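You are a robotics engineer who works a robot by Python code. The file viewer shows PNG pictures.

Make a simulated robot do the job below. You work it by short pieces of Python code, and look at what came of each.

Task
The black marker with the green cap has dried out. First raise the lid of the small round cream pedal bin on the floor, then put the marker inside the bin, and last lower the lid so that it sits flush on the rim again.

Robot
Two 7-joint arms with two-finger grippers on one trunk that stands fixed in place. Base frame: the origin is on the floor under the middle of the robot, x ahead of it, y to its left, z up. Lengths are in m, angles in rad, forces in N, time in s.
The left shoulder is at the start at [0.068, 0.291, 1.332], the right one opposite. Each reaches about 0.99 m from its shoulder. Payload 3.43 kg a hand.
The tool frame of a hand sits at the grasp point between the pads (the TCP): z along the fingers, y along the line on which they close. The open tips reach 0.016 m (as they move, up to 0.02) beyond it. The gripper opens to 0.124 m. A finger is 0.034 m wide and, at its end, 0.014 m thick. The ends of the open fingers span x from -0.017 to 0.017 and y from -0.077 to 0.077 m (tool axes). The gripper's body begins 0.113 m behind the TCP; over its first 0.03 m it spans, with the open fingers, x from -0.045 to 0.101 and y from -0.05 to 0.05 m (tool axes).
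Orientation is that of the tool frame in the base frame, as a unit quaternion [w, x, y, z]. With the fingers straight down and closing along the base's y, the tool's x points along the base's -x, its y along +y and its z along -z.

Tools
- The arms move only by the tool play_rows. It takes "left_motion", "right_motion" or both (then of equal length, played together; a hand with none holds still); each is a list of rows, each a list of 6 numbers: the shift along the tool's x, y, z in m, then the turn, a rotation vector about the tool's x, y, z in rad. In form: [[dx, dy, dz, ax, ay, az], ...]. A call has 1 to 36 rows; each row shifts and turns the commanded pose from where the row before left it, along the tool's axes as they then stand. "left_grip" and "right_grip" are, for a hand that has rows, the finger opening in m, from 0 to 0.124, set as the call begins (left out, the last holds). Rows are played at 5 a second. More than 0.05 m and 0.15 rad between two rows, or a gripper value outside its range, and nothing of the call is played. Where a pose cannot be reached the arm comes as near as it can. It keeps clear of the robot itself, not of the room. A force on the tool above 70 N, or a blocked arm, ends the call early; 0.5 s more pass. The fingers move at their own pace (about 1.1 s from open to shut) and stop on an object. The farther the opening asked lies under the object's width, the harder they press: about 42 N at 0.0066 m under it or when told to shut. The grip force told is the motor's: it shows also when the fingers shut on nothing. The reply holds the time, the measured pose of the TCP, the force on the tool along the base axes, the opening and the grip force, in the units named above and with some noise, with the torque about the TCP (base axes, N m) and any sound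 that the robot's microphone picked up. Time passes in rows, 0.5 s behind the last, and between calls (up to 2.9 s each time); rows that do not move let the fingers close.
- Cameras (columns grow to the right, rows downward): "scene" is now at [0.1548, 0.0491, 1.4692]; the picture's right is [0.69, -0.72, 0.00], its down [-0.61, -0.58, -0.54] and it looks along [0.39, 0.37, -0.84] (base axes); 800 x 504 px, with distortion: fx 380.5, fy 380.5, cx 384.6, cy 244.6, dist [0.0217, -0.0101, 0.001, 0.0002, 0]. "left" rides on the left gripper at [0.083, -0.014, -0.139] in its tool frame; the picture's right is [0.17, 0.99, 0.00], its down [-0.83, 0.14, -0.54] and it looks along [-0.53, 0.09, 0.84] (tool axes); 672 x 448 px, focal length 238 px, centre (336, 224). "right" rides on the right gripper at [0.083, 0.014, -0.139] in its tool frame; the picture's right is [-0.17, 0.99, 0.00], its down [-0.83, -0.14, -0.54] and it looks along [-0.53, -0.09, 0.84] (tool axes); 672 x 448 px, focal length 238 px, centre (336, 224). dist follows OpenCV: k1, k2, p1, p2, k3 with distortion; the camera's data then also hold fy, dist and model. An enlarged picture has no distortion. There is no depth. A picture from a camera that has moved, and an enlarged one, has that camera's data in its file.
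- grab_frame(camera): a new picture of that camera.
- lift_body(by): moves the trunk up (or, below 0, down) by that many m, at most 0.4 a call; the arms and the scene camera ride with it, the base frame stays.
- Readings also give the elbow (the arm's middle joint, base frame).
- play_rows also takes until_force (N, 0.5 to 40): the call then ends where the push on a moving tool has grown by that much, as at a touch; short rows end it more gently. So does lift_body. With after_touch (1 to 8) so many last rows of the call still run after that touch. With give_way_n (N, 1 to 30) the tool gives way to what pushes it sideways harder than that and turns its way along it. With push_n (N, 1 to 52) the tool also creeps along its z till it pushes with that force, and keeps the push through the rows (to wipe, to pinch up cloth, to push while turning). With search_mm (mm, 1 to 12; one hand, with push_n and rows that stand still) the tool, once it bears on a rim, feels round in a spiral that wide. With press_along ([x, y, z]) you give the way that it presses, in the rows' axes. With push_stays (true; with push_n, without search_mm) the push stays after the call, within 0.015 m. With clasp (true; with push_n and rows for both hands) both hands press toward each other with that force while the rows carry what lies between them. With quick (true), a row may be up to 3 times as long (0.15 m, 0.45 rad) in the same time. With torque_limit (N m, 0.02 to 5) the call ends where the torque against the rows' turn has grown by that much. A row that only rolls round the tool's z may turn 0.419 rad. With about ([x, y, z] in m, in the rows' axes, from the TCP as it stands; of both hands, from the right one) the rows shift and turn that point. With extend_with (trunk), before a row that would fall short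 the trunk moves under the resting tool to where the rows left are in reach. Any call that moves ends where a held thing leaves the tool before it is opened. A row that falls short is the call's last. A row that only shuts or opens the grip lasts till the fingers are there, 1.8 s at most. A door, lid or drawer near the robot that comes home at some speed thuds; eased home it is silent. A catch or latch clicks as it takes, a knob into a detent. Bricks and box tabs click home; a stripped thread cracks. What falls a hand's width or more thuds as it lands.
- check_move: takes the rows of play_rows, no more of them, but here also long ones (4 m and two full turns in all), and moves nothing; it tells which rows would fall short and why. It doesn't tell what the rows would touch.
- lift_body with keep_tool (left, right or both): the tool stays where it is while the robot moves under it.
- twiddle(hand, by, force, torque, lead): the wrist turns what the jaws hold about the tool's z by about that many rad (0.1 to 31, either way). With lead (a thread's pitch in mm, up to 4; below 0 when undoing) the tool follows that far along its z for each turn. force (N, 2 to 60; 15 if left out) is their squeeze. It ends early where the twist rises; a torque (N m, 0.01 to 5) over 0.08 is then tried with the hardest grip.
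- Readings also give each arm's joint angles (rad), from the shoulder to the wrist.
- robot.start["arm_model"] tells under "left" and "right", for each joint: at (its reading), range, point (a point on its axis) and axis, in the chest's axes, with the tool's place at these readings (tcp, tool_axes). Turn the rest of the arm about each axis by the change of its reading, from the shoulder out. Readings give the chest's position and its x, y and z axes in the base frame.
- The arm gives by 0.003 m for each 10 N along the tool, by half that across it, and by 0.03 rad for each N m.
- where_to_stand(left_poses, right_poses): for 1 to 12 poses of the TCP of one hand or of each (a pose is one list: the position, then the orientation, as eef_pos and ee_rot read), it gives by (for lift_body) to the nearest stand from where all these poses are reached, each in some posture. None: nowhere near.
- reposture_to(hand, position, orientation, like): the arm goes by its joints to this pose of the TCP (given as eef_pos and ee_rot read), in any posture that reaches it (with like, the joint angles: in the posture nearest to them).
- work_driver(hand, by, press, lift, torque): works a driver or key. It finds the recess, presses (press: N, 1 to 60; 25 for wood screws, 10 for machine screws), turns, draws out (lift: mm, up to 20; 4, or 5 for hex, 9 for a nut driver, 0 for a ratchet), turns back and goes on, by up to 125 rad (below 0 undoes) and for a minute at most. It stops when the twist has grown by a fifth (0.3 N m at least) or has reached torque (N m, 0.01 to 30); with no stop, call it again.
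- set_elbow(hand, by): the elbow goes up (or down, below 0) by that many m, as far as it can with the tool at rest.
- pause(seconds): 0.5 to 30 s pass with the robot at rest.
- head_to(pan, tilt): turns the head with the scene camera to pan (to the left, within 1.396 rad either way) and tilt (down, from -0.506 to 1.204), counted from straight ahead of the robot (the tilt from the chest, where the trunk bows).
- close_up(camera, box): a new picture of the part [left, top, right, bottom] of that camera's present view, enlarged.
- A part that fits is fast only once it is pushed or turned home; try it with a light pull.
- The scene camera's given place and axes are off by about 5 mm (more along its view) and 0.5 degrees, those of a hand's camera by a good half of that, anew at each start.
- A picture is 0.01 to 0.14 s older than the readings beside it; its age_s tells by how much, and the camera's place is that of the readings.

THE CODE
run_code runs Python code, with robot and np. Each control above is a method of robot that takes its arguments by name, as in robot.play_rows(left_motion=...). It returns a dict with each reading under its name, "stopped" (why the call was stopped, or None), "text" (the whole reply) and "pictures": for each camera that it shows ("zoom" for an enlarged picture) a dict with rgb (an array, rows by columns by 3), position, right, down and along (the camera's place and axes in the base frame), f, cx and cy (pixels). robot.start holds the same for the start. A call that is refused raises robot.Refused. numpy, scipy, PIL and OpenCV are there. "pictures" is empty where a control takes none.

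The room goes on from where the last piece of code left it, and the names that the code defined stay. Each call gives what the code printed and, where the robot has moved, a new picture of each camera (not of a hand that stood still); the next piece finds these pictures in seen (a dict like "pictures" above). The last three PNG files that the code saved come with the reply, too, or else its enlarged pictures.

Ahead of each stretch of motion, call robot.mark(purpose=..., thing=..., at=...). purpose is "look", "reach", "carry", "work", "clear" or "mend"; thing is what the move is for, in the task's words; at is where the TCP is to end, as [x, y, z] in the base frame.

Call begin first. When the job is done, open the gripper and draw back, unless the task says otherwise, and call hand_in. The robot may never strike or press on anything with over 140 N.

Request:
begin()

```text
The code runs in /workdir/runs/start0.
clock: 0.0
left_eef_pos: [0.2418, 0.3603, 0.7536]
left_ee_rot: [0.0, 0.0, 1.0, 0.0]
left_ft_force: [0.7, 0.2, 0.1]
left_wrist_torque: [0.04, -0.02, 0.0]
left_width: 0.1242
left_grip_force: 0.2
left_joint angles: [-0.105, -0.091, 0.211, 2.234, 0.23, -1.702, -0.456]
left_elbow: [-0.0951, 0.2639, 0.9855]
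right_eef_pos: [0.3517, 0.0402, 0.8298]
right_ee_rot: [0.0, -0.001, 1.0, 0.001]
right_ft_force: [1.1, 0.1, -0.2]
right_wrist_torque: [0.02, 0.0, 0.01]
right_width: 0.1239
right_grip_force: 0.1
right_joint angles: [0.649, -0.066, -1.033, 1.805, 0.387, -2.004, 0.672]
right_elbow: [0.1693, -0.2386, 0.9648]
trunk travel left (down, up): [-0.485, 0.106]
chest position: [0.0503, 0.0006, 1.3404]
chest axes: [[0.911, 0.0002, -0.4123], [-0.0002, 1.0, 0.0], [0.4123, 0.0001, 0.911]]
head pan, tilt: [0.761, 1.005]
at 0 s; pictures: scene, right, left
```

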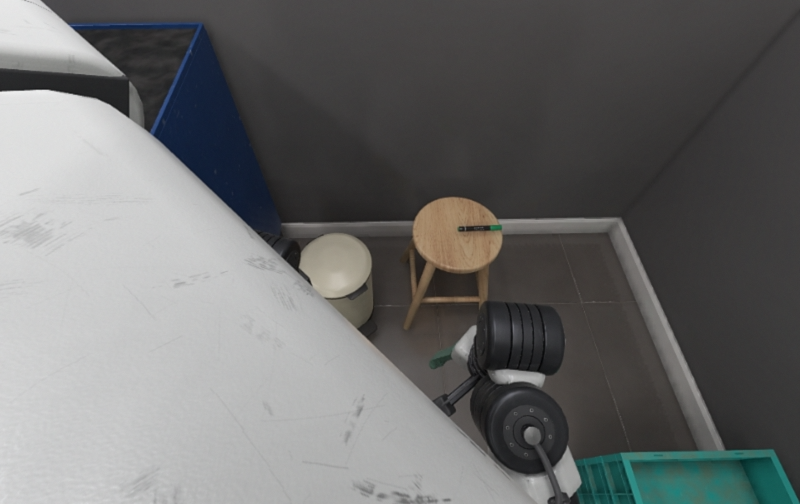

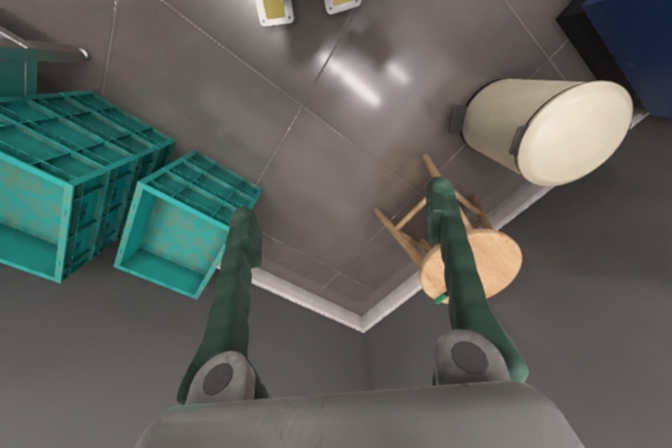

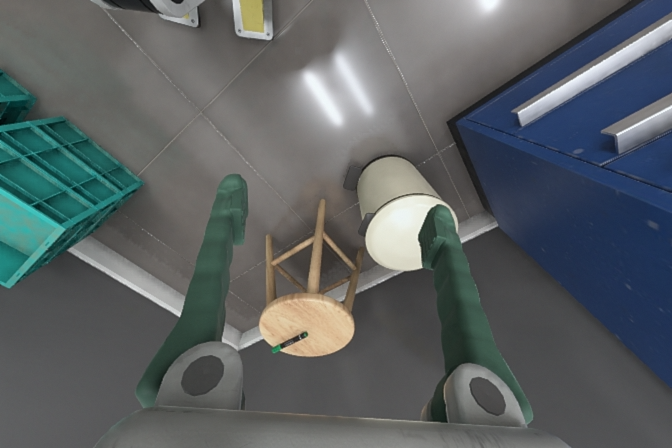

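```python
import json
from PIL import Image
print(robot.start.keys())
for k,p in robot.start['pictures'].items():
    print(k,{a:b for a,b in p.items() if a!='rgb'})
print(robot.start['arm_model'])
S0=robot.start['pictures']
def save(p,name): Image.fromarray(np.array(p['rgb']).astype(np.uint8)).save(name)
zs=robot.close_up(camera='scene',box=[270,220,420,350])['pictures']['zoom']
zr=robot.close_up(camera='right',box=[440,60,650,200])['pictures']['zoom']
zl=robot.close_up(camera='left',box=[310,140,510,280])['pictures']['zoom']
for z in (zs,zr,zl): print({a:b for a,b in z.items() if a!='rgb'}, z['rgb'].shape)
```

```text
dict_keys(['stopped', 'text', 'clock', 'left_eef_pos', 'left_ee_rot', 'left_ft_force', 'left_wrist_torque', 'left_width', 'left_grip_force', 'left_joint angles', 'left_elbow', 'right_eef_pos', 'right_ee_rot', 'right_ft_force', 'right_wrist_torque', 'right_width', 'right_grip_force', 'right_joint angles', 'right_elbow', 'trunk travel left (down, up)', 'chest position', 'chest axes', 'head pan, tilt', 'pictures', 'arm_model'])
scene {'position': array([0.1548, 0.0491, 1.4692]), 'right': array([ 0.6898, -0.724 ,  0.    ]), 'down': array([-0.611 , -0.5822, -0.5364]), 'along': array([ 0.3883,  0.37  , -0.844 ]), 'f': 380.5, 'cx': 384.6, 'cy': 244.6, 'fy': 380.5, 'dist': array([ 0.0217, -0.0101,  0.001 ,  0.0002,  0.    ]), 'model': 'radial', 'age_s': 0.035}
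right {'position': array([0.2683, 0.053 , 0.9697]), 'right': array([0.1644, 0.9864, 0.0011]), 'down': array([ 0.8297, -0.139 ,  0.5405]), 'along': array([ 0.5334, -0.088 , -0.8413]), 'f': 238.1, 'cx': 336.0, 'cy': 224.0, 'age_s': 0.033}
left {'position': array([0.159 , 0.3457, 0.893 ]), 'right': array([-0.1661,  0.9861, -0.002 ]), 'down': array([0.8314, 0.1411, 0.5374]), 'along': array([ 0.5302,  0.0876, -0.8433]), 'f': 238.1, 'cx': 336.0, 'cy': 224.0, 'age_s': 0.038}
{'left': {'at': [-0.10524, -0.09006, 0.21066, 2.23437, 0.23073, -1.70152, -0.45553], 'range': [[-1.15192, 2.96706], [-0.40143, 2.56563], [-2.56563, 2.56563], [0.03491, 2.51327], [-1.46608, 1.46608], [-2.00713, 2.00713], [-3.00197, 3.00197]], 'point': [[0.02, 0.216, 0.0], [0.02, 0.291, 0.0], [0.0079, 0.2806, -0.1143], [0.0109, 0.263, -0.385], [0.2554, 0.3252, -0.2711], [0.3162, 0.3602, -0.2321], [0.3388, 0.3602, -0.2822]], 'axis': [[0.0, -1.0, 0.0], [0.9945, 0.0, -0.105], [0.1046, 0.09, 0.9904], [0.2171, -0.9739, 0.0656], [-0.5153, -0.0573, 0.8551], [0.401, -0.8979, 0.1815], [-0.4123, 0.0, 0.9111]], 'slides': [False, False, False, False, False, False, False], 'tcp': [0.4172, 0.3602, -0.4553], 'tool_axes': [[-0.9111, -0.0002, -0.4123], [-0.0002, 1.0, -0.0001], [0.4123, 0.0, -0.9111]]}, 'right': {'at': [0.64891, -0.06615, -1.03254, 1.80432, 0.38694, -2.00434, 0.67143], 'range': [[-1.15192, 2.96706], [-0.40143, 2.56563], [-2.56563, 2.56563], [0.03491, 2.51327], [-1.46608, 1.46608], [-2.00713, 2.00713], [-3.00197, 3.00197]], 'point': [[0.02, -0.2161, 0.0], [0.02, -0.291, 0.0], [0.0896, -0.2833, -0.0918], [0.264, -0.238, -0.2945], [0.3474, -0.0047, -0.1712], [0.3854, 0.0407, -0.1169], [0.4081, 0.0407, -0.167]], 'axis': [[0.0, -1.0, 0.0], [-0.7968, 0.0, -0.6043], [0.603, 0.0661, -0.795], [0.7046, -0.5116, 0.4918],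 [0.6732, 0.2626, -0.6913], [0.5678, -0.7825, 0.2557], [0.4118, 0.0011, -0.9113]], 'slides': [False, False, False, False, False, False, False], 'tcp': [0.4863, 0.0409, -0.3402], 'tool_axes': [[-0.9113, -0.0007, -0.4118], [-0.0011, 1.0, 0.0007], [0.4118, 0.0011, -0.9113]]}}
{'position': array([0.1548, 0.0491, 1.4692]), 'right': array([ 0.6898, -0.724 ,  0.    ]), 'down': array([-0.611 , -0.5822, -0.5364]), 'along': array([ 0.3883,  0.37  , -0.844 ]), 'f': 1483.3, 'cx': 553.9, 'cy': 95.8, 'age_s': 0.035} (506, 800, 3)
{'position': array([0.2683, 0.053 , 0.9697]), 'right': array([0.1644, 0.9864, 0.0011]), 'down': array([ 0.8297, -0.139 ,  0.5405]), 'along': array([ 0.5334, -0.088 , -0.8413]), 'f': 762.1, 'cx': -332.8, 'cy': 524.8, 'age_s': 0.033} (448, 672, 3)
{'position': array([0.159 , 0.3457, 0.893 ]), 'right': array([-0.1661,  0.9861, -0.002 ]), 'down': array([0.8314, 0.1411, 0.5374]), 'along': array([ 0.5302,  0.0876, -0.8433]), 'f': 762.1, 'cx': 99.2, 'cy': 268.8, 'age_s': 0.038} (448, 672, 3)
at 0 s; pictures: 002_zoom.png, 003_zoom.png, 004_zoom.png
```

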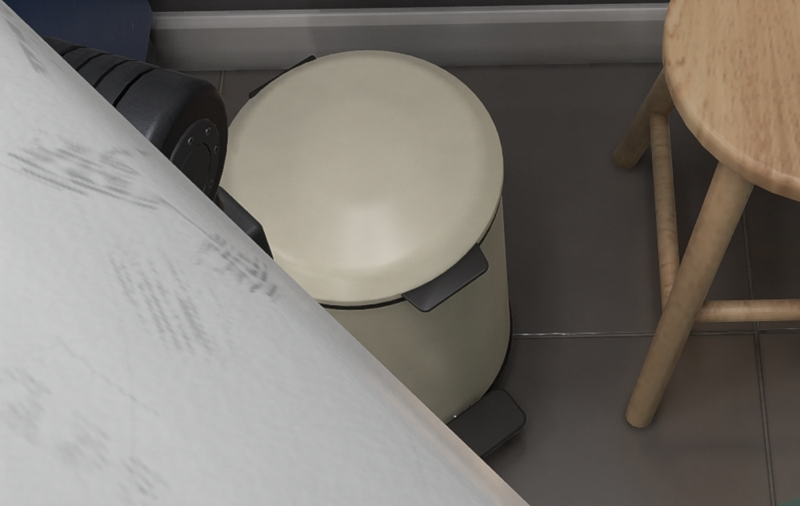

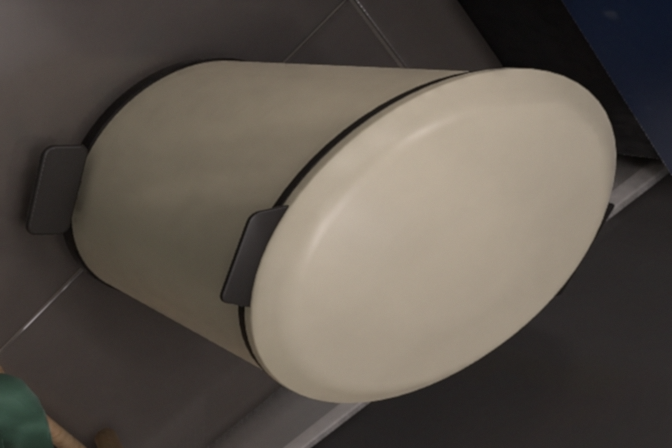

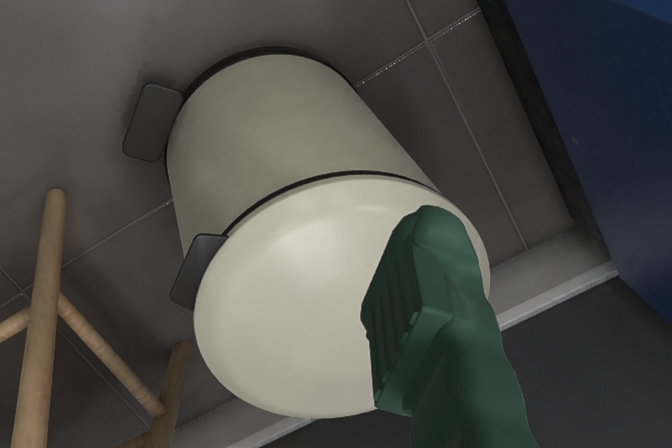

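```python
import cv2
from scipy.spatial.transform import Rotation as Rot
def ray(p,u,v):
    x=(u-p['cx'])/p['f']; y=(v-p['cy'])/p.get('fy',p['f'])
    if 'dist' in p:
        K=np.array([[p['f'],0,p['cx']],[0,p['fy'],p['cy']],[0,0,1]])
        x,y=cv2.undistortPoints(np.array([[[u,v]]],float),K,np.array(p['dist'])).ravel()
    d=np.array(p['along'])+x*np.array(p['right'])+y*np.array(p['down'])
    return np.array(p['position']),d/np.linalg.norm(d)
def proj(p,X):
    X=np.atleast_2d(X)-p['position']
    c=np.stack([X@p['right'],X@p['down'],X@p['along']],1)
    if 'dist' in p:
        K=np.array([[p['f'],0,p['cx']],[0,p['fy'],p['cy']],[0,0,1]])
        return cv2.projectPoints(c,np.zeros(3),np.zeros(3),K,np.array(p['dist']))[0].reshape(-1,2)
    return np.stack([p['cx']+p['f']*c[:,0]/c[:,2],p['cy']+p['f']*c[:,1]/c[:,2]],1)
def tri(obs):
    A=np.zeros((3,3));b=np.zeros(3);rs=[ray(*o) for o in obs]
    for o,d in rs:
        M=np.eye(3)-np.outer(d,d);A+=M;b+=M@o
    X=np.linalg.solve(A,b)
    return X,[np.linalg.norm(np.cross(X-o,d)) for o,d in rs]
def onz(p,u,v,z):
    o,d=ray(p,u,v); return o+d*(z-o[2])/d[2]
np.set_printoptions(precision=4,suppress=True)
print('tab root A',tri([(zs,403,294),(zr,287,206),(zl,228,235)]))
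print('tab root B',tri([(zs,479,244),(zr,250,307),(zl,194,310)]))
print('tab tip A',tri([(zs,422,313),(zr,252,212),(zl,196,233)]))
print('tab tip B',tri([(zs,490,268),(zr,219,300),(zl,168,298)]))
print('hinge B',tri([(zs,314,55),(zr,559,297)]))
print('hinge A',tri([(zs,249,95),(zr,613,204)]))
print('pedal B',tri([(zs,530,421),(zr,26,233),(zl,119,155)]))
ms=robot.close_up(camera='scene',box=[400,185,540,285])['pictures']['zoom']
ml=robot.close_up(camera='left',box=[250,285,370,365])['pictures']['zoom']
mr=robot.close_up(camera='right',box=[410,220,545,310])['pictures']['zoom']
```

```text
tab root A (array([0.448 , 0.4977, 0.3539]), [np.float64(0.005461478178362035), np.float64(0.004919868938696817), np.float64(0.002051666229597475)])
tab root B (array([0.5217, 0.4846, 0.3594]), [np.float64(0.00644168451819065), np.float64(0.0049782631281496985), np.float64(0.003698418909368735)])
tab tip A (array([0.4468, 0.4708, 0.3586]), [np.float64(0.005951070928586746), np.float64(0.004899729693789843), np.float64(0.0019654925593795315)])
tab tip B (array([0.513 , 0.4609, 0.3582]), [np.float64(0.005758606478696452), np.float64(0.004340268729963135), np.float64(0.0031051004734141876)])
hinge B (array([0.5482, 0.7142, 0.372 ]), [np.float64(0.004946386821062286), np.float64(0.0049463868210622534)])
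hinge A (array([0.4824, 0.7274, 0.3668]), [np.float64(0.004934246068038105), np.float64(0.004934246068038092)])
pedal B (array([0.5182, 0.4253, 0.0604]), [np.float64(0.007715109678610714), np.float64(0.00428583689752292), np.float64(0.004275763926979537)])
at 0 s; pictures: 005_zoom.png, 006_zoom.png, 007_zoom.png
```

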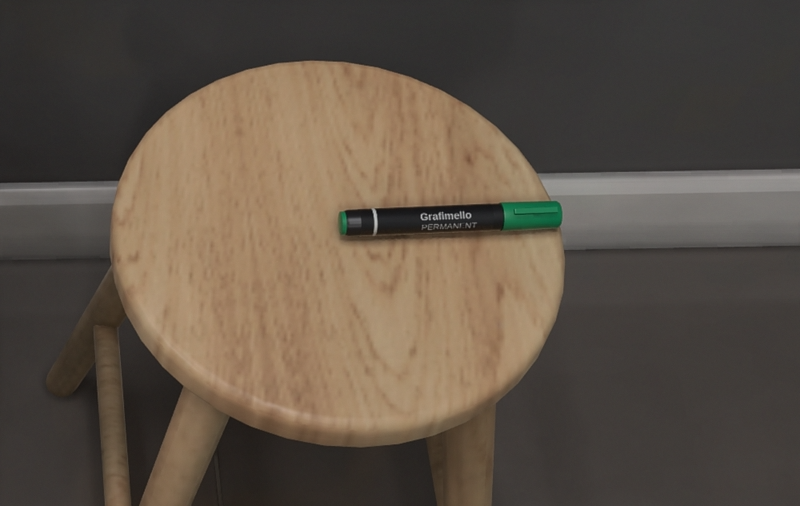

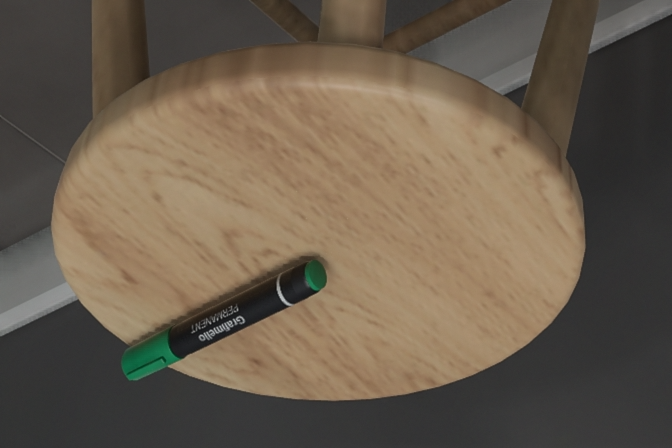

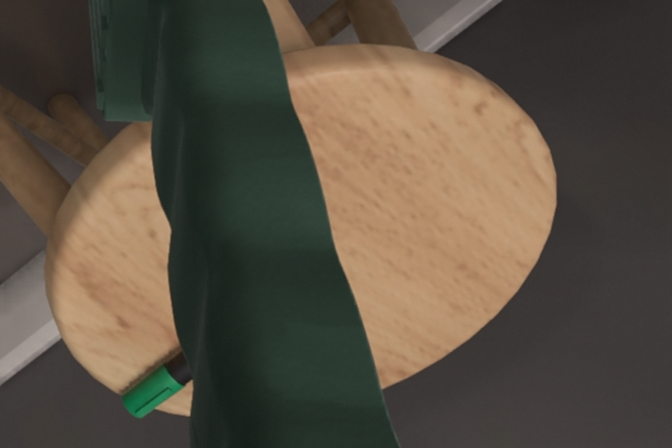

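```python
print('marker butt',tri([(ms,341,223),(ml,316,274)]))
print('marker capjoin',tri([(ms,502,216),(ml,176,344),(mr,174,376)]))
print('marker capend',tri([(ms,561,214),(ml,127,366),(mr,129,408)]))
L=S0['left'];R=S0['right'];SC=S0['scene']
print('cab corner floor',onz(L,447,121,0),onz(R,557,19,0))
print('cab front floor',onz(L,645,0,0),'cab side floor',onz(L,490,212,0))
print('wall base',onz(L,490,213,0),onz(L,241,332,0),onz(SC,400,236,0),onz(SC,608,234,0),onz(SC,285,238,0))
print('cab top corner',[onz(SC,201,25,z) for z in (0.7,0.8,0.9,1.0)])
print('cab top edge',[onz(SC,152,132,z) for z in (0.7,0.8,0.9,1.0)])
for u,v in [(111,240),(320,61),(565,270),(360,432)]: print('stool',onz(ms,u,v,0.45))
def quat(Rm):
    q=Rot.from_matrix(Rm).as_quat(); return [q[3],q[0],q[1],q[2]]
def mat(q): return Rot.from_quat([q[1],q[2],q[3],q[0]]).as_matrix()
def frame(z,y):
    z=np.array(z,float);z/=np.linalg.norm(z);y=np.array(y,float);y-=z*(y@z);y/=np.linalg.norm(y)
    return np.stack([np.cross(y,z),y,z],1)
def pose(p,Rm): return [float(a) for a in list(p)+quat(Rm)]
for tilt in (0,20,40,55,70):
  for yy in (0.53,0.57):
    t=np.radians(tilt); h=np.array([0.4,0.917,0])
    Rm=frame(h*np.sin(t)+np.array([0,0,-np.cos(t)]),[-0.917,0.4,0])
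    r=robot.where_to_stand(right_poses=[pose([0.49,yy,0.40],Rm)])
    print(tilt,yy,r['text'])
```

```text
marker butt (array([0.823 , 0.3631, 0.4675]), [np.float64(0.004733155207994148), np.float64(0.004733155207994202)])
marker capjoin (array([0.8991, 0.2916, 0.469 ]), [np.float64(0.005307430247407089), np.float64(0.005699112695759634), np.float64(0.0022415071559958393)])
marker capend (array([0.9257, 0.2654, 0.4691]), [np.float64(0.00513605980979168), np.float64(0.005506913241942351), np.float64(0.0016252480440951066)])
cab corner floor [0.2362 0.749  0.    ] [0.2472 0.7565 0.    ]
cab front floor [-0.1499  1.1615  0.    ] cab side floor [0.5492 1.0816 0.    ]
wall base [0.5538 1.0841 0.    ] [ 1.6111 -0.015   0.    ] [0.9143 0.6741 0.    ] [ 1.5865 -0.0147  0.    ] [ 0.5396  1.0514 -0.    ]
cab top corner [array([0.7401, 1.5554, 0.7   ]), array([0.664 , 1.3596, 0.8   ]), array([0.5879, 1.1638, 0.9   ]), array([0.5118, 0.9679, 1.    ])]
cab top edge [array([0.3222, 1.1488, 0.7   ]), array([0.3004, 1.0059, 0.8   ]), array([0.2787, 0.8629, 0.9   ]), array([0.2569, 0.7199, 1.    ])]
stool [0.72   0.4623 0.45  ]
stool [0.9291 0.4568 0.45  ]
stool [0.9013 0.2387 0.45  ]
stool [0.7184 0.2615 0.45  ]
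0 0.53 by: None
0 0.57 by: None
20 0.53 by: None
20 0.57 by: None
40 0.53 by: None
40 0.57 by: None
55 0.53 by: None
55 0.57 by: None
70 0.53 by: None
70 0.57 by: None
at 0 s; pictures: scene
```

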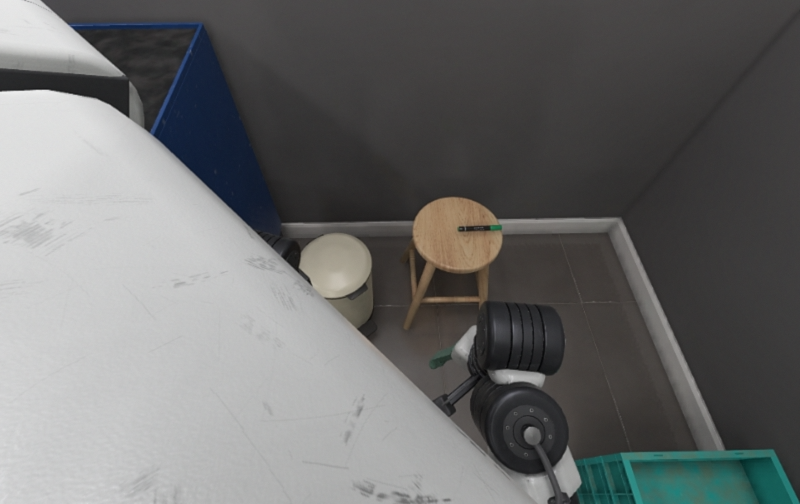

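```python
ax=np.array([0.985,-0.172,0]); fr=np.array([-0.172,-0.985,0]); up=np.array([0,0,1.])
tab=np.array([0.481,0.470,0.358]); H=np.array([0.523,0.712,0.358])
def lidR(a): return Rot.from_rotvec(-ax*a).as_matrix()
print(lidR(np.pi/2)@fr)
M=np.array([0.872,0.317,0.468]); md=np.array([0.724,-0.69,0])
for hand in ('left','right'):
  for tilt in (0,20,40):
    t=np.radians(tilt)
    Rm=frame(md*np.sin(t)-up*np.cos(t),[0.69,0.724,0])
    print(hand,'marker',tilt,robot.where_to_stand(**{hand+'_poses':[pose(M,Rm)]})['text'])
for yaw in (0,20,40,60,90):
  for s in (1,-1):
    t=np.radians(yaw)
    R0=frame(ax*np.cos(t)-fr*np.sin(t),up*s)
    ps=[pose(H+lidR(a)@(tab-H),lidR(a)@R0) for a in np.radians([0,35,70,105])]
    print(yaw,s,[robot.where_to_stand(left_poses=[p]).get('by') for p in ps],robot.where_to_stand(left_poses=ps)['text'])
```

```text
[-0.     -0.0001  0.9999]
left marker 0 by: None
left marker 20 by: -0.4
left marker 40 by: -0.4
right marker 0 by: None
right marker 20 by: None
right marker 40 by: None
0 1 [-0.4, -0.4, -0.3, -0.4] by: -0.4
0 -1 [-0.4, -0.4, -0.3, -0.4] by: -0.4
20 1 [-0.4, -0.3, -0.3, -0.4] by: -0.4
20 -1 [-0.4, -0.3, -0.3, -0.4] by: -0.4
40 1 [-0.4, -0.2, -0.2, -0.4] by: -0.4
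40 -1 [-0.4, -0.2, -0.2, -0.4] by: -0.4
60 1 [-0.4, -0.2, -0.2, -0.4] by: -0.4
60 -1 [-0.4, -0.2, -0.2, -0.4] by: -0.4
90 1 [None, -0.3, -0.2, -0.4] by: None
90 -1 [None, -0.3, -0.2, -0.4] by: None
at 0 s; pictures: scene
```

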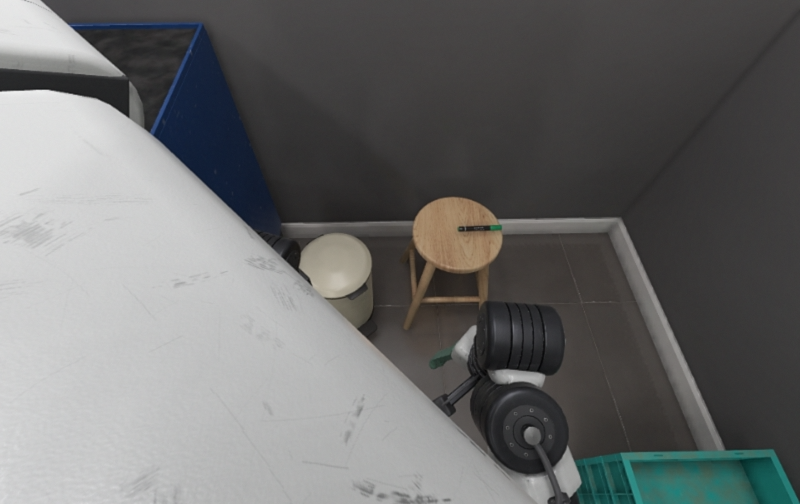

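```python
print('stack floor',onz(R,175,141,0),onz(R,92,91,0))
for z in (0.3,0.4,0.5,0.6): print('stack top',z,onz(R,72,185,z),onz(R,58,281,z))
print('small crate floor',onz(R,195,151,0),onz(R,261,188,0),onz(L,143,183,0),onz(L,63,118,0))
print('small crate top',tri([(R,135,182),(SC,640,504)]), [onz(R,135,182,z) for z in (0.2,0.3)])
print('chair?',onz(R,88,55,0))
print('feet',onz(L,255,38,0),onz(R,340,10,0))
a=robot.close_up(camera='right',box=[0,0,270,180])
b=robot.close_up(camera='scene',box=[400,310,500,390])
c=robot.close_up(camera='left',box=[170,160,320,260])
```

```text
stack floor [ 0.3935 -0.6119  0.    ] [ 0.1848 -0.8123  0.    ]
stack top 0.3 [ 0.4231 -0.7806  0.3   ] [ 0.7754 -1.1423  0.3   ]
stack top 0.4 [ 0.4    -0.6561  0.4   ] [ 0.6997 -0.9639  0.4   ]
stack top 0.5 [ 0.3769 -0.5317  0.5   ] [ 0.624  -0.7854  0.5   ]
stack top 0.6 [ 0.3538 -0.4072  0.6   ] [ 0.5483 -0.6069  0.6   ]
small crate floor [ 0.4431 -0.5528  0.    ] [ 0.6423 -0.3436  0.    ] [ 0.6577 -0.3578  0.    ] [ 0.4488 -0.5685  0.    ]
small crate top (array([ 0.3998, -0.275 ,  0.6531]), [np.float64(0.047223146256131825), np.float64(0.04722314625613186)]) [array([ 0.4721, -0.6827,  0.2   ]), array([ 0.4456, -0.5871,  0.3   ])]
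chair? [ 0.089  -0.7511  0.    ]
feet [0.1146 0.0924 0.    ] [0.1152 0.0921 0.    ]
at 0 s; pictures: 076_zoom.png, 077_zoom.png, 078_zoom.png
```

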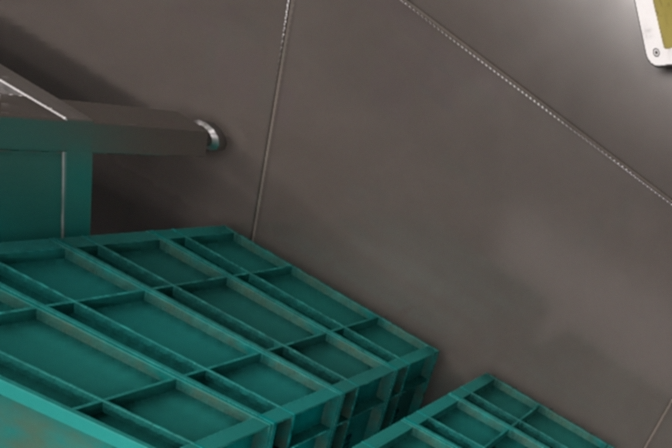

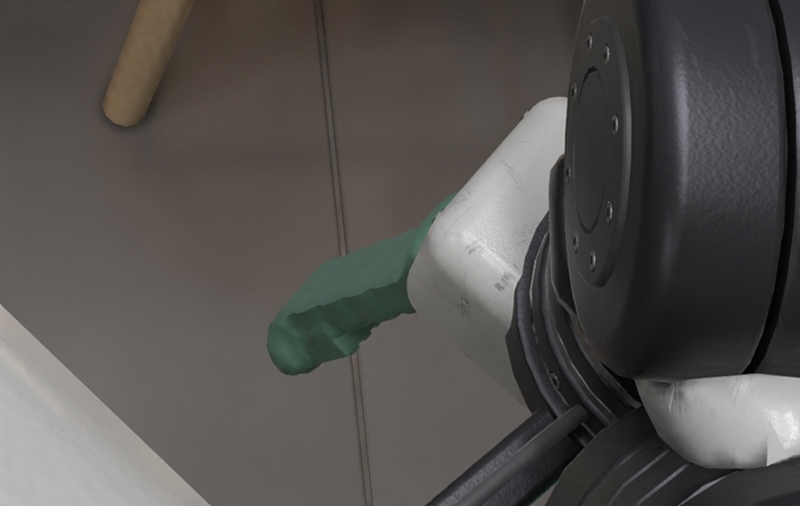

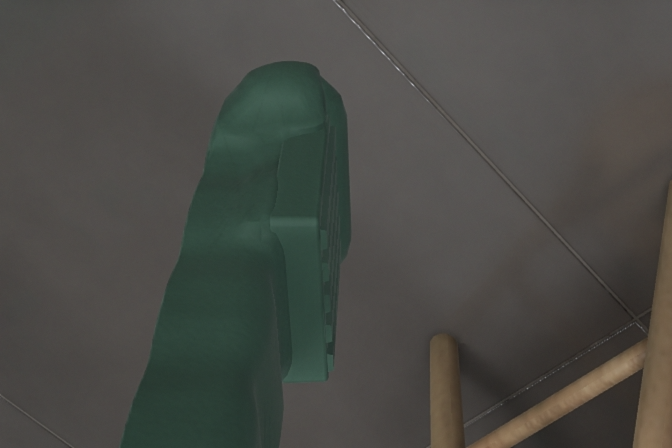

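```python
t_s0=robot.close_up(camera='scene',box=[285,228,405,304])['pictures']['zoom']
t_r0=robot.close_up(camera='right',box=[490,75,660,190])['pictures']['zoom']
t_l0=robot.close_up(camera='left',box=[345,190,470,275])['pictures']['zoom']
```

```text
at 0 s; pictures: 079_zoom.png, 080_zoom.png, 081_zoom.png
```

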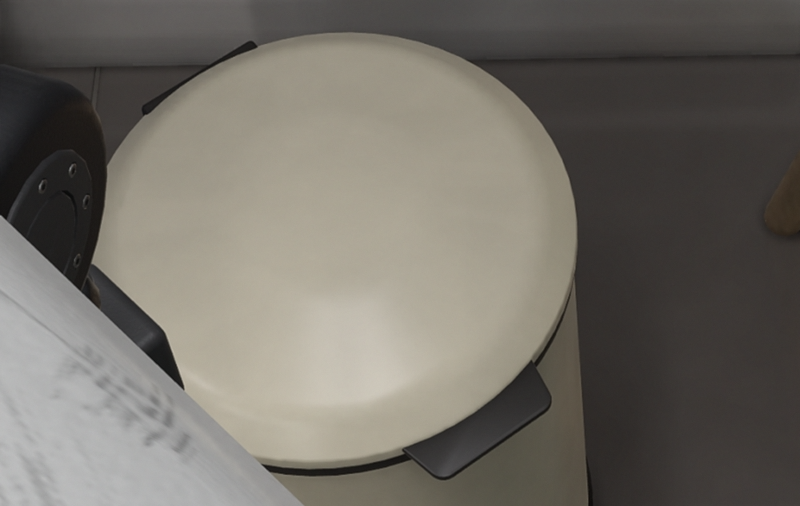

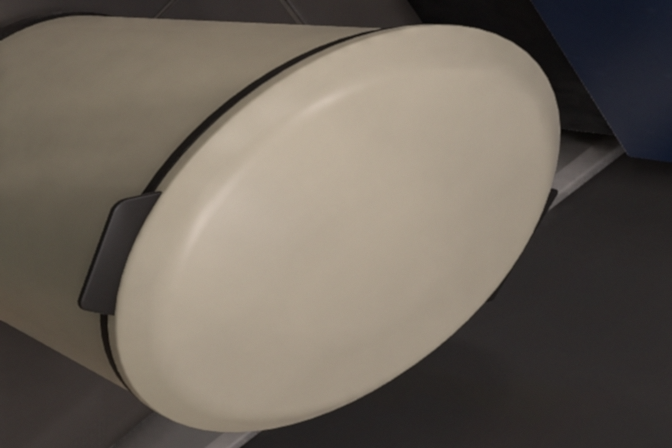

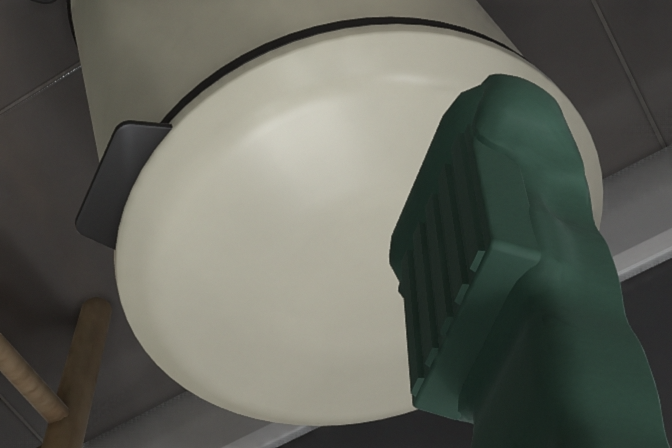

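```python
robot.mark(purpose='reach',thing='lid of the cream pedal bin',at=[0.242,0.360,0.354])
r=robot.lift_body(by=-0.4)
print(r['text']); cur=r
```

```text
clock: 2.1
left_eef_pos: [0.2429, 0.3601, 0.6288]
left_ee_rot: [0.0, 0.0, 1.0, 0.0]
left_ft_force: [-1.0, 0.4, 1.0]
left_wrist_torque: [-0.02, -0.02, 0.0]
left_width: 0.1242
left_grip_force: 0.1
left_joint angles: [-0.016, -0.127, 0.232, 2.271, 0.248, -1.672, -0.51]
left_elbow: [-0.094, 0.2491, 0.8749]
right_eef_pos: [0.3247, 0.0417, 0.688]
right_ee_rot: [-0.041, -0.001, 0.999, 0.0]
right_ft_force: [-0.9, 0.4, 0.1]
right_wrist_torque: [-0.03, 0.01, -0.02]
right_width: 0.1239
right_grip_force: 0.1
right_joint angles: [0.668, -0.077, -0.995, 1.84, 0.253, -2.011, 0.761]
right_elbow: [0.1417, -0.2359, 0.8253]
right hand out of reach, approached as far as the arm can: row 1 (row 1: the arm would meet the robot's body; short by 0.276 m and 0.0 rad)
trunk travel left (down, up): [-0.361, 0.23]
chest position: [0.0752, 0.0005, 1.218]
chest axes: [[0.8398, 0.0, -0.5429], [0.0, 1.0, 0.0], [0.5429, 0.0, 0.8398]]
head pan, tilt: [0.761, 1.005]
the right hand was carried 0.028 m aside
at 2 s; pictures: scene, right, left
```

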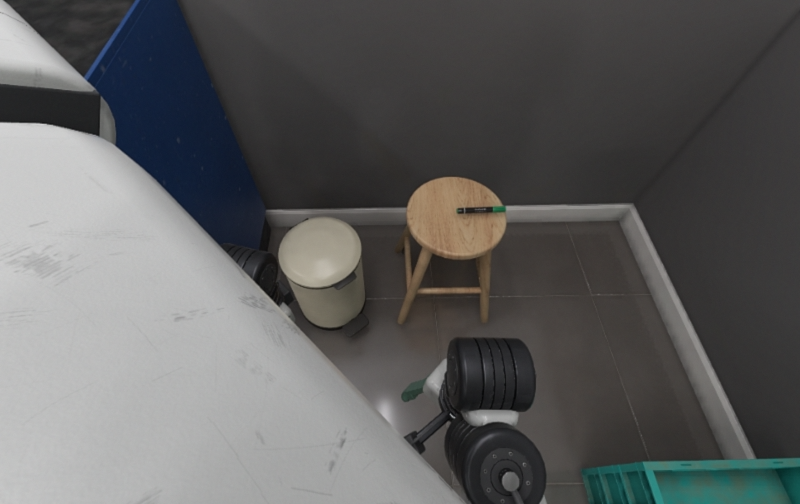

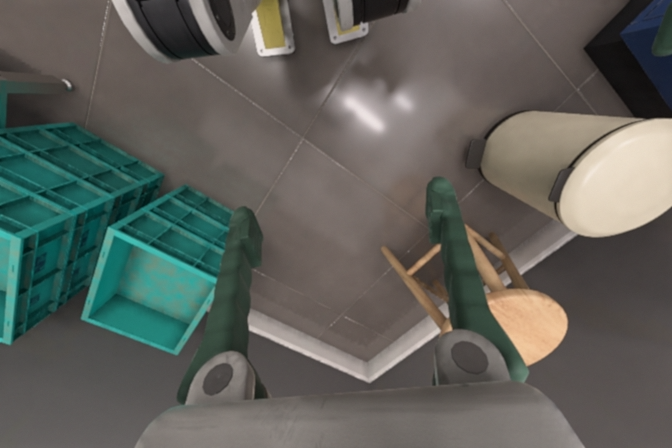

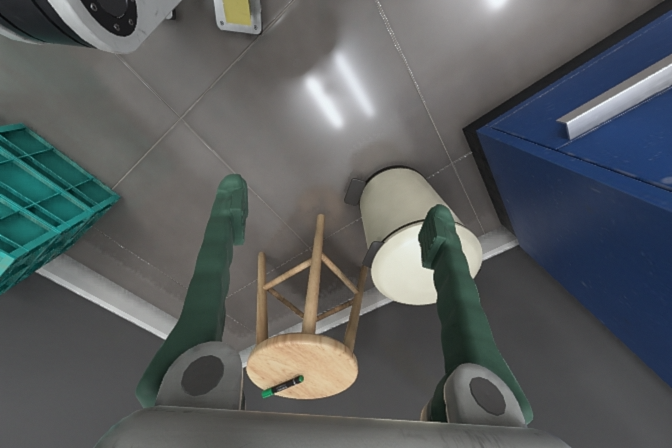

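```python
S1=dict(seen)
t_s1=robot.close_up(camera='scene',box=[255,208,390,300])['pictures']['zoom']
t_r1=robot.close_up(camera='right',box=[462,105,672,245])['pictures']['zoom']
t_l1=robot.close_up(camera='left',box=[345,210,495,310])['pictures']['zoom']
from scipy.optimize import least_squares
AM=robot.start['arm_model']
def chest(r): return np.array(r['chest position']),np.array(r['chest axes']).T
def fk(hand,q,ch):
    m=AM[hand];Rm=np.eye(3);t=np.zeros(3);pts=[]
    for i in range(7):
        p=np.array(m['point'][i]);a=np.array(m['axis'][i]);a=a/np.linalg.norm(a)
        pts.append(Rm@p+t)
        Ri=Rot.from_rotvec(a*(q[i]-m['at'][i])).as_matrix()
        t=t+Rm@(p-Ri@p);Rm=Rm@Ri
    c,C=ch
    return c+C@(Rm@np.array(m['tcp'])+t), C@Rm@np.array(m['tool_axes']).T, np.array([c+C@p for p in pts])
def ik(hand,p,Rm,q0,ch,w=0.01):
    rg=np.array(AM[hand]['range']);q0=np.clip(q0,rg[:,0]+1e-3,rg[:,1]-1e-3)
    def f(q):
        a,B,_=fk(hand,q,ch)
        return np.r_[(a-p)*3,Rot.from_matrix(B@Rm.T).as_rotvec(),w*(q-q0)]
    s=least_squares(f,q0,bounds=(rg[:,0],rg[:,1]))
    return s.x,np.linalg.norm(s.fun[:3])/3,np.linalg.norm(s.fun[3:6])
for h in ('left','right'):
    a,B,pts=fk(h,cur[h+'_joint angles'],chest(cur));print(a,cur[h+'_eef_pos'],pts[3],cur[h+'_elbow'])
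def hp(r,h): return np.array(r[h+'_eef_pos']),mat(r[h+'_ee_rot'])
def rows_from(poses):
    out=[]
    for (p0,R0),(p1,R1) in zip(poses[:-1],poses[1:]):
        out.append([float(x) for x in np.r_[R0.T@(p1-p0),Rot.from_matrix(R0.T@R1).as_rotvec()]])
    return out
def ease(n):
    s=np.linspace(0,1,n+1); return 0.35*s+0.65*(3*s**2-2*s**3)
def curve(A,B,ctrl=(),n=None,vmax=0.04,wmax=0.125,rot_span=(0,1)):
    from math import comb
    P=[A[0]]+[np.array(c,float) for c in ctrl]+[B[0]];k=len(P)-1
    rv=Rot.from_matrix(A[1].T@B[1]).as_rotvec()
    def at(s):
        u=np.clip((s-rot_span[0])/(rot_span[1]-rot_span[0]),0,1)
        return sum(comb(k,i)*s**i*(1-s)**(k-i)*P[i] for i in range(k+1)),A[1]@Rot.from_rotvec(rv*u).as_matrix()
    for m in ([n] if n else range(2,80)):
        ps=[at(s) for s in ease(m)];rw=np.array(rows_from(ps))
        if n or (np.linalg.norm(rw[:,:3],axis=1).max()<=vmax and np.linalg.norm(rw[:,3:],axis=1).max()<=wmax): return ps
def Ry(a): return Rot.from_rotvec([0,a,0]).as_matrix()
def Rz(a): return Rot.from_rotvec([0,0,a]).as_matrix()
chp=(np.array([0.12,0,0.94]),Ry(0.905))
Rd=mat([0,0,1,0])
A=hp(cur,'right')
for p,yaw,tl in [((0.48,-0.12,0.76),50,10),((0.5,-0.15,0.76),70,10),((0.5,-0.10,0.72),70,15)]:
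    Rt=Rz(np.radians(yaw))@Ry(-np.radians(tl))@Rd
    q,e1,e2=ik('right',np.array(p),Rt,np.array(cur['right_joint angles']),chest(cur));print(q,e1,e2)
    q,e1,e2=ik('right',np.array(p)-[0,0,0.276],Rt,q,chp);print(q,e1,e2,fk('right',q,chp)[2][3])
    print(robot.check_move(right_motion=rows_from(curve(A,(np.array(p),Rt))))['text'])
```

```text
[0.2422 0.3611 0.6301] [0.2429, 0.3601, 0.6288] [-0.0949  0.25    0.8718] [-0.094, 0.2491, 0.8749]
[0.323  0.0421 0.688 ] [0.3247, 0.0417, 0.688] [ 0.1452 -0.234   0.8289] [0.1417, -0.2359, 0.8253]
[ 0.6464 -0.1125 -0.3159  2.0569  0.0167 -2.0071 -0.5691] 0.0017566226497677164 0.005216722032533971
[ 0.8797 -0.084  -0.3583  2.1748 -0.0021 -2.0071 -0.5201] 0.006967040234559262 0.021604638809268047 [ 0.1527 -0.2474  0.5412]
right hand would fall short: row 1, 2, 3, 4, 5, 6, 7, 8, 9, 10 (row 1: the arm would meet the robot's body; short by 0.009 m and 0.035 rad; another posture of the arm reaches the last pose; with extend_with the robot looks for a place from which the rows are in reach)
[ 0.6747 -0.1698 -0.1553  1.9956  0.0001 -2.0071 -1.0547] 0.00998319834708884 0.028939608227365948
[ 0.897  -0.1512 -0.1957  2.1234 -0.0009 -2.0071 -1.0311] 0.015570422802069377 0.04754844436296593 [ 0.1608 -0.2268  0.5446]
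right hand would fall short: row 1, 2, 3, 4, 5, 6, 7, 8, 9, 10, 11, 12, 13, 14 (row 1: the arm would meet the robot's body; short by 0.007 m and 0.035 rad; another posture of the arm reaches the last pose; with extend_with the robot looks for a place from which the rows are in reach)
[ 0.6243 -0.2771 -0.1144  1.9156 -0.1182 -1.8816 -0.9946] 8.063422970100514e-05 0.0004488254649391231
[ 0.8568 -0.2745 -0.1497  2.0381 -0.1388 -1.911  -0.9689] 6.653086599953475e-06 1.745416278817767e-05 [ 0.1463 -0.182   0.5541]
right hand would fall short: row 7, 8, 9, 10, 11, 12, 13, 14 (row 7: the arm would meet the robot's body; short by 0.011 m and 0.052 rad; another posture of the arm reaches the last pose; with extend_with the robot looks for a place from which the rows are in reach)
at 2 s; pictures: scene, 084_zoom.png, 085_zoom.png, 086_zoom.png
```

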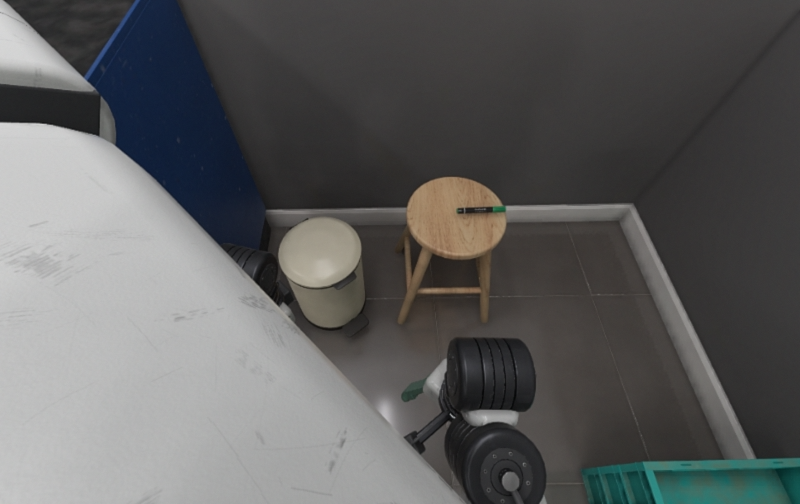

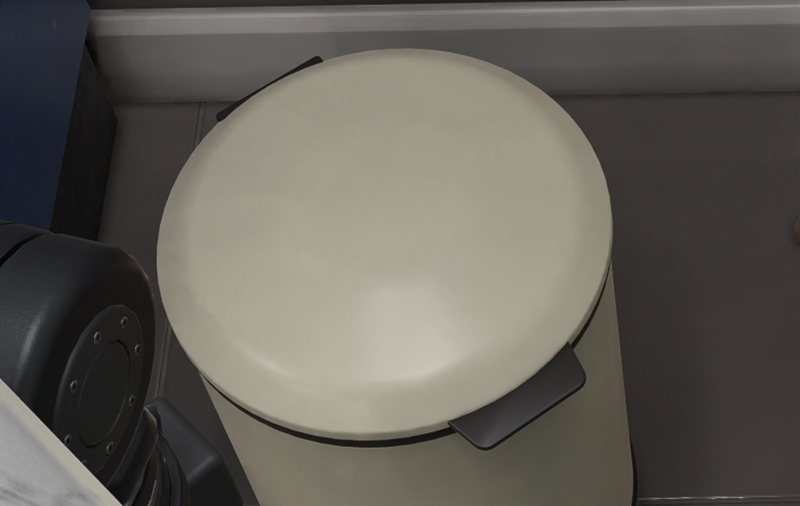

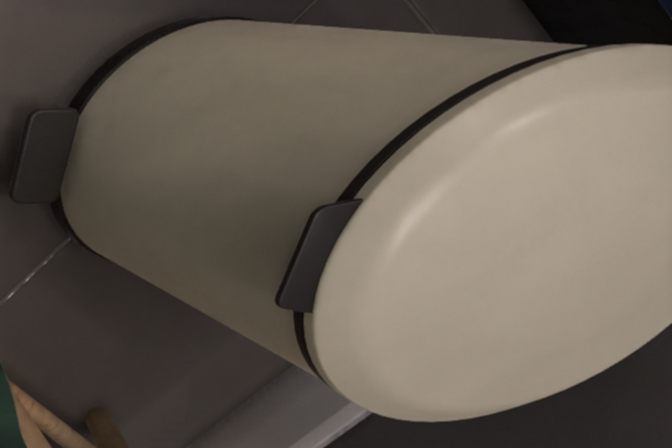

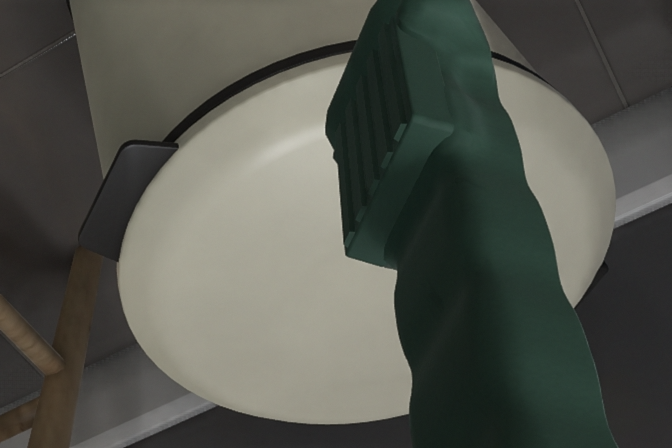

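```python
from scipy.ndimage import map_coordinates, gaussian_filter
# point observations: (camera, picture, name, u, v)
OBS=[('scene',t_s0,'rA',402,450),('scene',t_s0,'rB',533,361),('scene',t_s0,'tA',441,483),('scene',t_s0,'tB',555,405),('scene',t_s0,'hA',139,106),('scene',t_s0,'hB',253,39),
('right',t_r0,'rA',160,194),('right',t_r0,'rB',116,315),('right',t_r0,'tA',120,201),('right',t_r0,'tB',78,310),('right',t_r0,'hA',559,189),('right',t_r0,'hB',493,299),
('left',t_l0,'rA',171,127),('left',t_l0,'rB',114,249),('left',t_l0,'tA',119,122),('left',t_l0,'tB',73,231),
('scene',t_s1,'rA',448,421),('scene',t_s1,'rB',569,343),('scene',t_s1,'tA',482,451),('scene',t_s1,'tB',589,382),('scene',t_s1,'hA',215,114),('scene',t_s1,'hB',319,55),
('right',t_r1,'rA',361,201),('right',t_r1,'rB',313,313),('right',t_r1,'tA',319,207),('right',t_r1,'tB',275,308),
('left',t_l1,'rA',178,147),('left',t_l1,'rB',119,262),('left',t_l1,'tA',124,142),('left',t_l1,'tB',76,244),('left',t_l1,'hA',610,266)]
def cor(p,c):
    B=np.stack([p['right'],p['down'],p['along']],1);B2=B@Rot.from_rotvec(c[3:]).as_matrix()
    q=dict(p);q['position']=p['position']+B@c[:3];q['right'],q['down'],q['along']=B2.T;return q
def geo(g):
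    cx,cy,z,Rr,yaw,w,vt,zt,wh,vh,zh=g
    a=np.array([np.cos(yaw),np.sin(yaw),0]);f=np.array([np.sin(yaw),-np.cos(yaw),0]);c=np.array([cx,cy,0]);vr=np.sqrt(Rr**2-w**2)
    return dict(rA=c-w*a+vr*f+zt*up,rB=c+w*a+vr*f+zt*up,tA=c-w*a+vt*f+zt*up,tB=c+w*a+vt*f+zt*up,hA=c-wh*a-vh*f+zh*up,hB=c+wh*a-vh*f+zh*up)
RIM=[('scene',t_s1,[(400,48),(500,67),(580,130),(612,225),(157,255),(175,175),(250,95),(362,440),(260,419),(198,370),(600,290)]),
('right',t_r0,[(440,24),(520,51),(561,130),(530,243),(420,363),(230,432),(150,408),(108,330),(200,142),(300,65)]),
('left',t_l1,[(117,275),(160,360),(330,424),(616,205),(580,117),(250,88),(340,53)])]
CI={'scene':0,'right':1,'left':2}
def res(x):
    g=x[:11];C=x[11:].reshape(3,6);G=geo(g);o=[]
    for cam,p,n,u,v in OBS:
        o+=list((proj(cor(p,C[CI[cam]]),G[n])[0]-[u,v])/(3 if n[0]=='r' else 2))
    for cam,p,uv in RIM:
        q=cor(p,C[CI[cam]])
        for u,v in uv: o.append((np.linalg.norm(onz(q,u,v,g[2])[:2]-g[:2])-g[3])/0.0015)
    o+=list(C[0]/[.004,.004,.007,.007,.007,.007])+list((C[1:]/[.002,.002,.004,.004,.004,.004]).ravel())
    return np.array(o)
s=least_squares(res,np.r_[0.5,0.6,0.36,0.115,-0.17,0.035,0.138,0.358,0.035,0.12,0.365,np.zeros(18)])
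print(s.x[:11]);print(s.x[11:].reshape(3,6));print(np.sqrt(np.mean(s.fun**2)),np.sqrt(np.diag(np.linalg.inv(s.jac.T@s.jac)))[:11])
X=s.x; print(geo(X[:11]))
A=hp(cur,'right')
for p,yaw,tl in [((0.48,-0.15,0.72),30,25),((0.5,-0.22,0.72),45,25),((0.52,-0.15,0.74),50,35),((0.45,-0.1,0.72),50,30)]:
    Rt=Rz(np.radians(yaw))@Ry(-np.radians(tl))@Rd
    q,e1,e2=ik('right',np.array(p),Rt,np.array(cur['right_joint angles']),chest(cur));print(q,e1,e2)
    q,e1,e2=ik('right',np.array(p)-[0,0,0.276],Rt,q,chp);print(q,e1,e2,fk('right',q,chp)[2][3])
    print(robot.check_move(right_motion=rows_from(curve(A,(np.array(p),Rt))))['text'])
```

```text
[ 0.5009  0.6135  0.3546  0.1263 -0.1424  0.0352  0.1464  0.3567  0.0345
  0.125   0.3564]
[[ 0.002  -0.0008  0.0004  0.0048 -0.0021 -0.0047]
 [ 0.0007 -0.0004 -0.0065  0.0036 -0.0032 -0.0041]
 [-0.0007 -0.0005  0.003   0.0052  0.0005  0.0015]]
1.0848780990640456 [0.0031 0.0033 0.0038 0.0008 0.004  0.0003 0.0011 0.0037 0.0005 0.0019
 0.0043]
{'rA': array([0.4489, 0.4984, 0.3567]), 'rB': array([0.5185, 0.4884, 0.3567]), 'tA': array([0.4453, 0.4736, 0.3567]), 'tB': array([0.515 , 0.4636, 0.3567]), 'hA': array([0.4845, 0.7421, 0.3564]), 'hB': array([0.5528, 0.7323, 0.3564])}
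[ 0.3908 -0.1415 -0.1735  2.1516  0.0099 -1.5894 -0.4209] 0.00012142042758838386 0.0006437445032751519
[ 0.6231 -0.105  -0.2121  2.2569 -0.0179 -1.5914 -0.3618] 1.2661181121332851e-05 6.429142408954417e-05 [ 0.0562 -0.2439  0.5487]
every row is in reach
[ 0.5464 -0.3832  0.2509  2.0917  0.1223 -1.7588 -1.2208] 0.00014148982165697297 0.0007646004133237555
[ 0.7774 -0.4014  0.2257  2.2062  0.1556 -1.7804 -1.2638] 6.897378126352215e-06 3.496329622740866e-05 [ 0.1179 -0.1472  0.5662]
right hand would fall short: row 9 (row 9: the arm would meet the robot's body; short by 0.005 m and 0.017 rad; another posture of the arm reaches the last pose; with extend_with the robot looks for a place from which the rows are in reach)
[ 0.5715 -0.4014  0.0537  2.058   0.7498 -1.7229 -1.73  ] 0.0003036564688654746 0.0014776639572610028
[ 0.7906 -0.3925  0.0044  2.1794  0.7262 -1.7414 -1.6946] 8.950569402666487e-06 2.2391004344493894e-05 [ 0.1236 -0.1439  0.5674]
right hand would fall short: row 9 (row 9: the arm would meet the robot's body; short by 0.017 m and 0.07 rad; another posture of the arm reaches the last pose; with extend_with the robot looks for a place from which the rows are in reach)
[ 0.3043 -0.4014 -0.0982  2.1671  0.2323 -1.5931 -1.1819] 0.0002467988472683171 0.0014382461322733262
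[ 0.5148 -0.3978 -0.1392  2.2679  0.204  -1.5826 -1.1642] 8.519820525941823e-06 3.0221588238944446e-05 [ 0.0275 -0.1378  0.5857]
right hand would fall short: row 10 (row 10: the arm would meet the robot's body; short by 0.008 m and 0.035 rad; another posture of the arm reaches the last pose; with extend_with the robot looks for a place from which the rows are in reach)
at 2 s; pictures: scene
```

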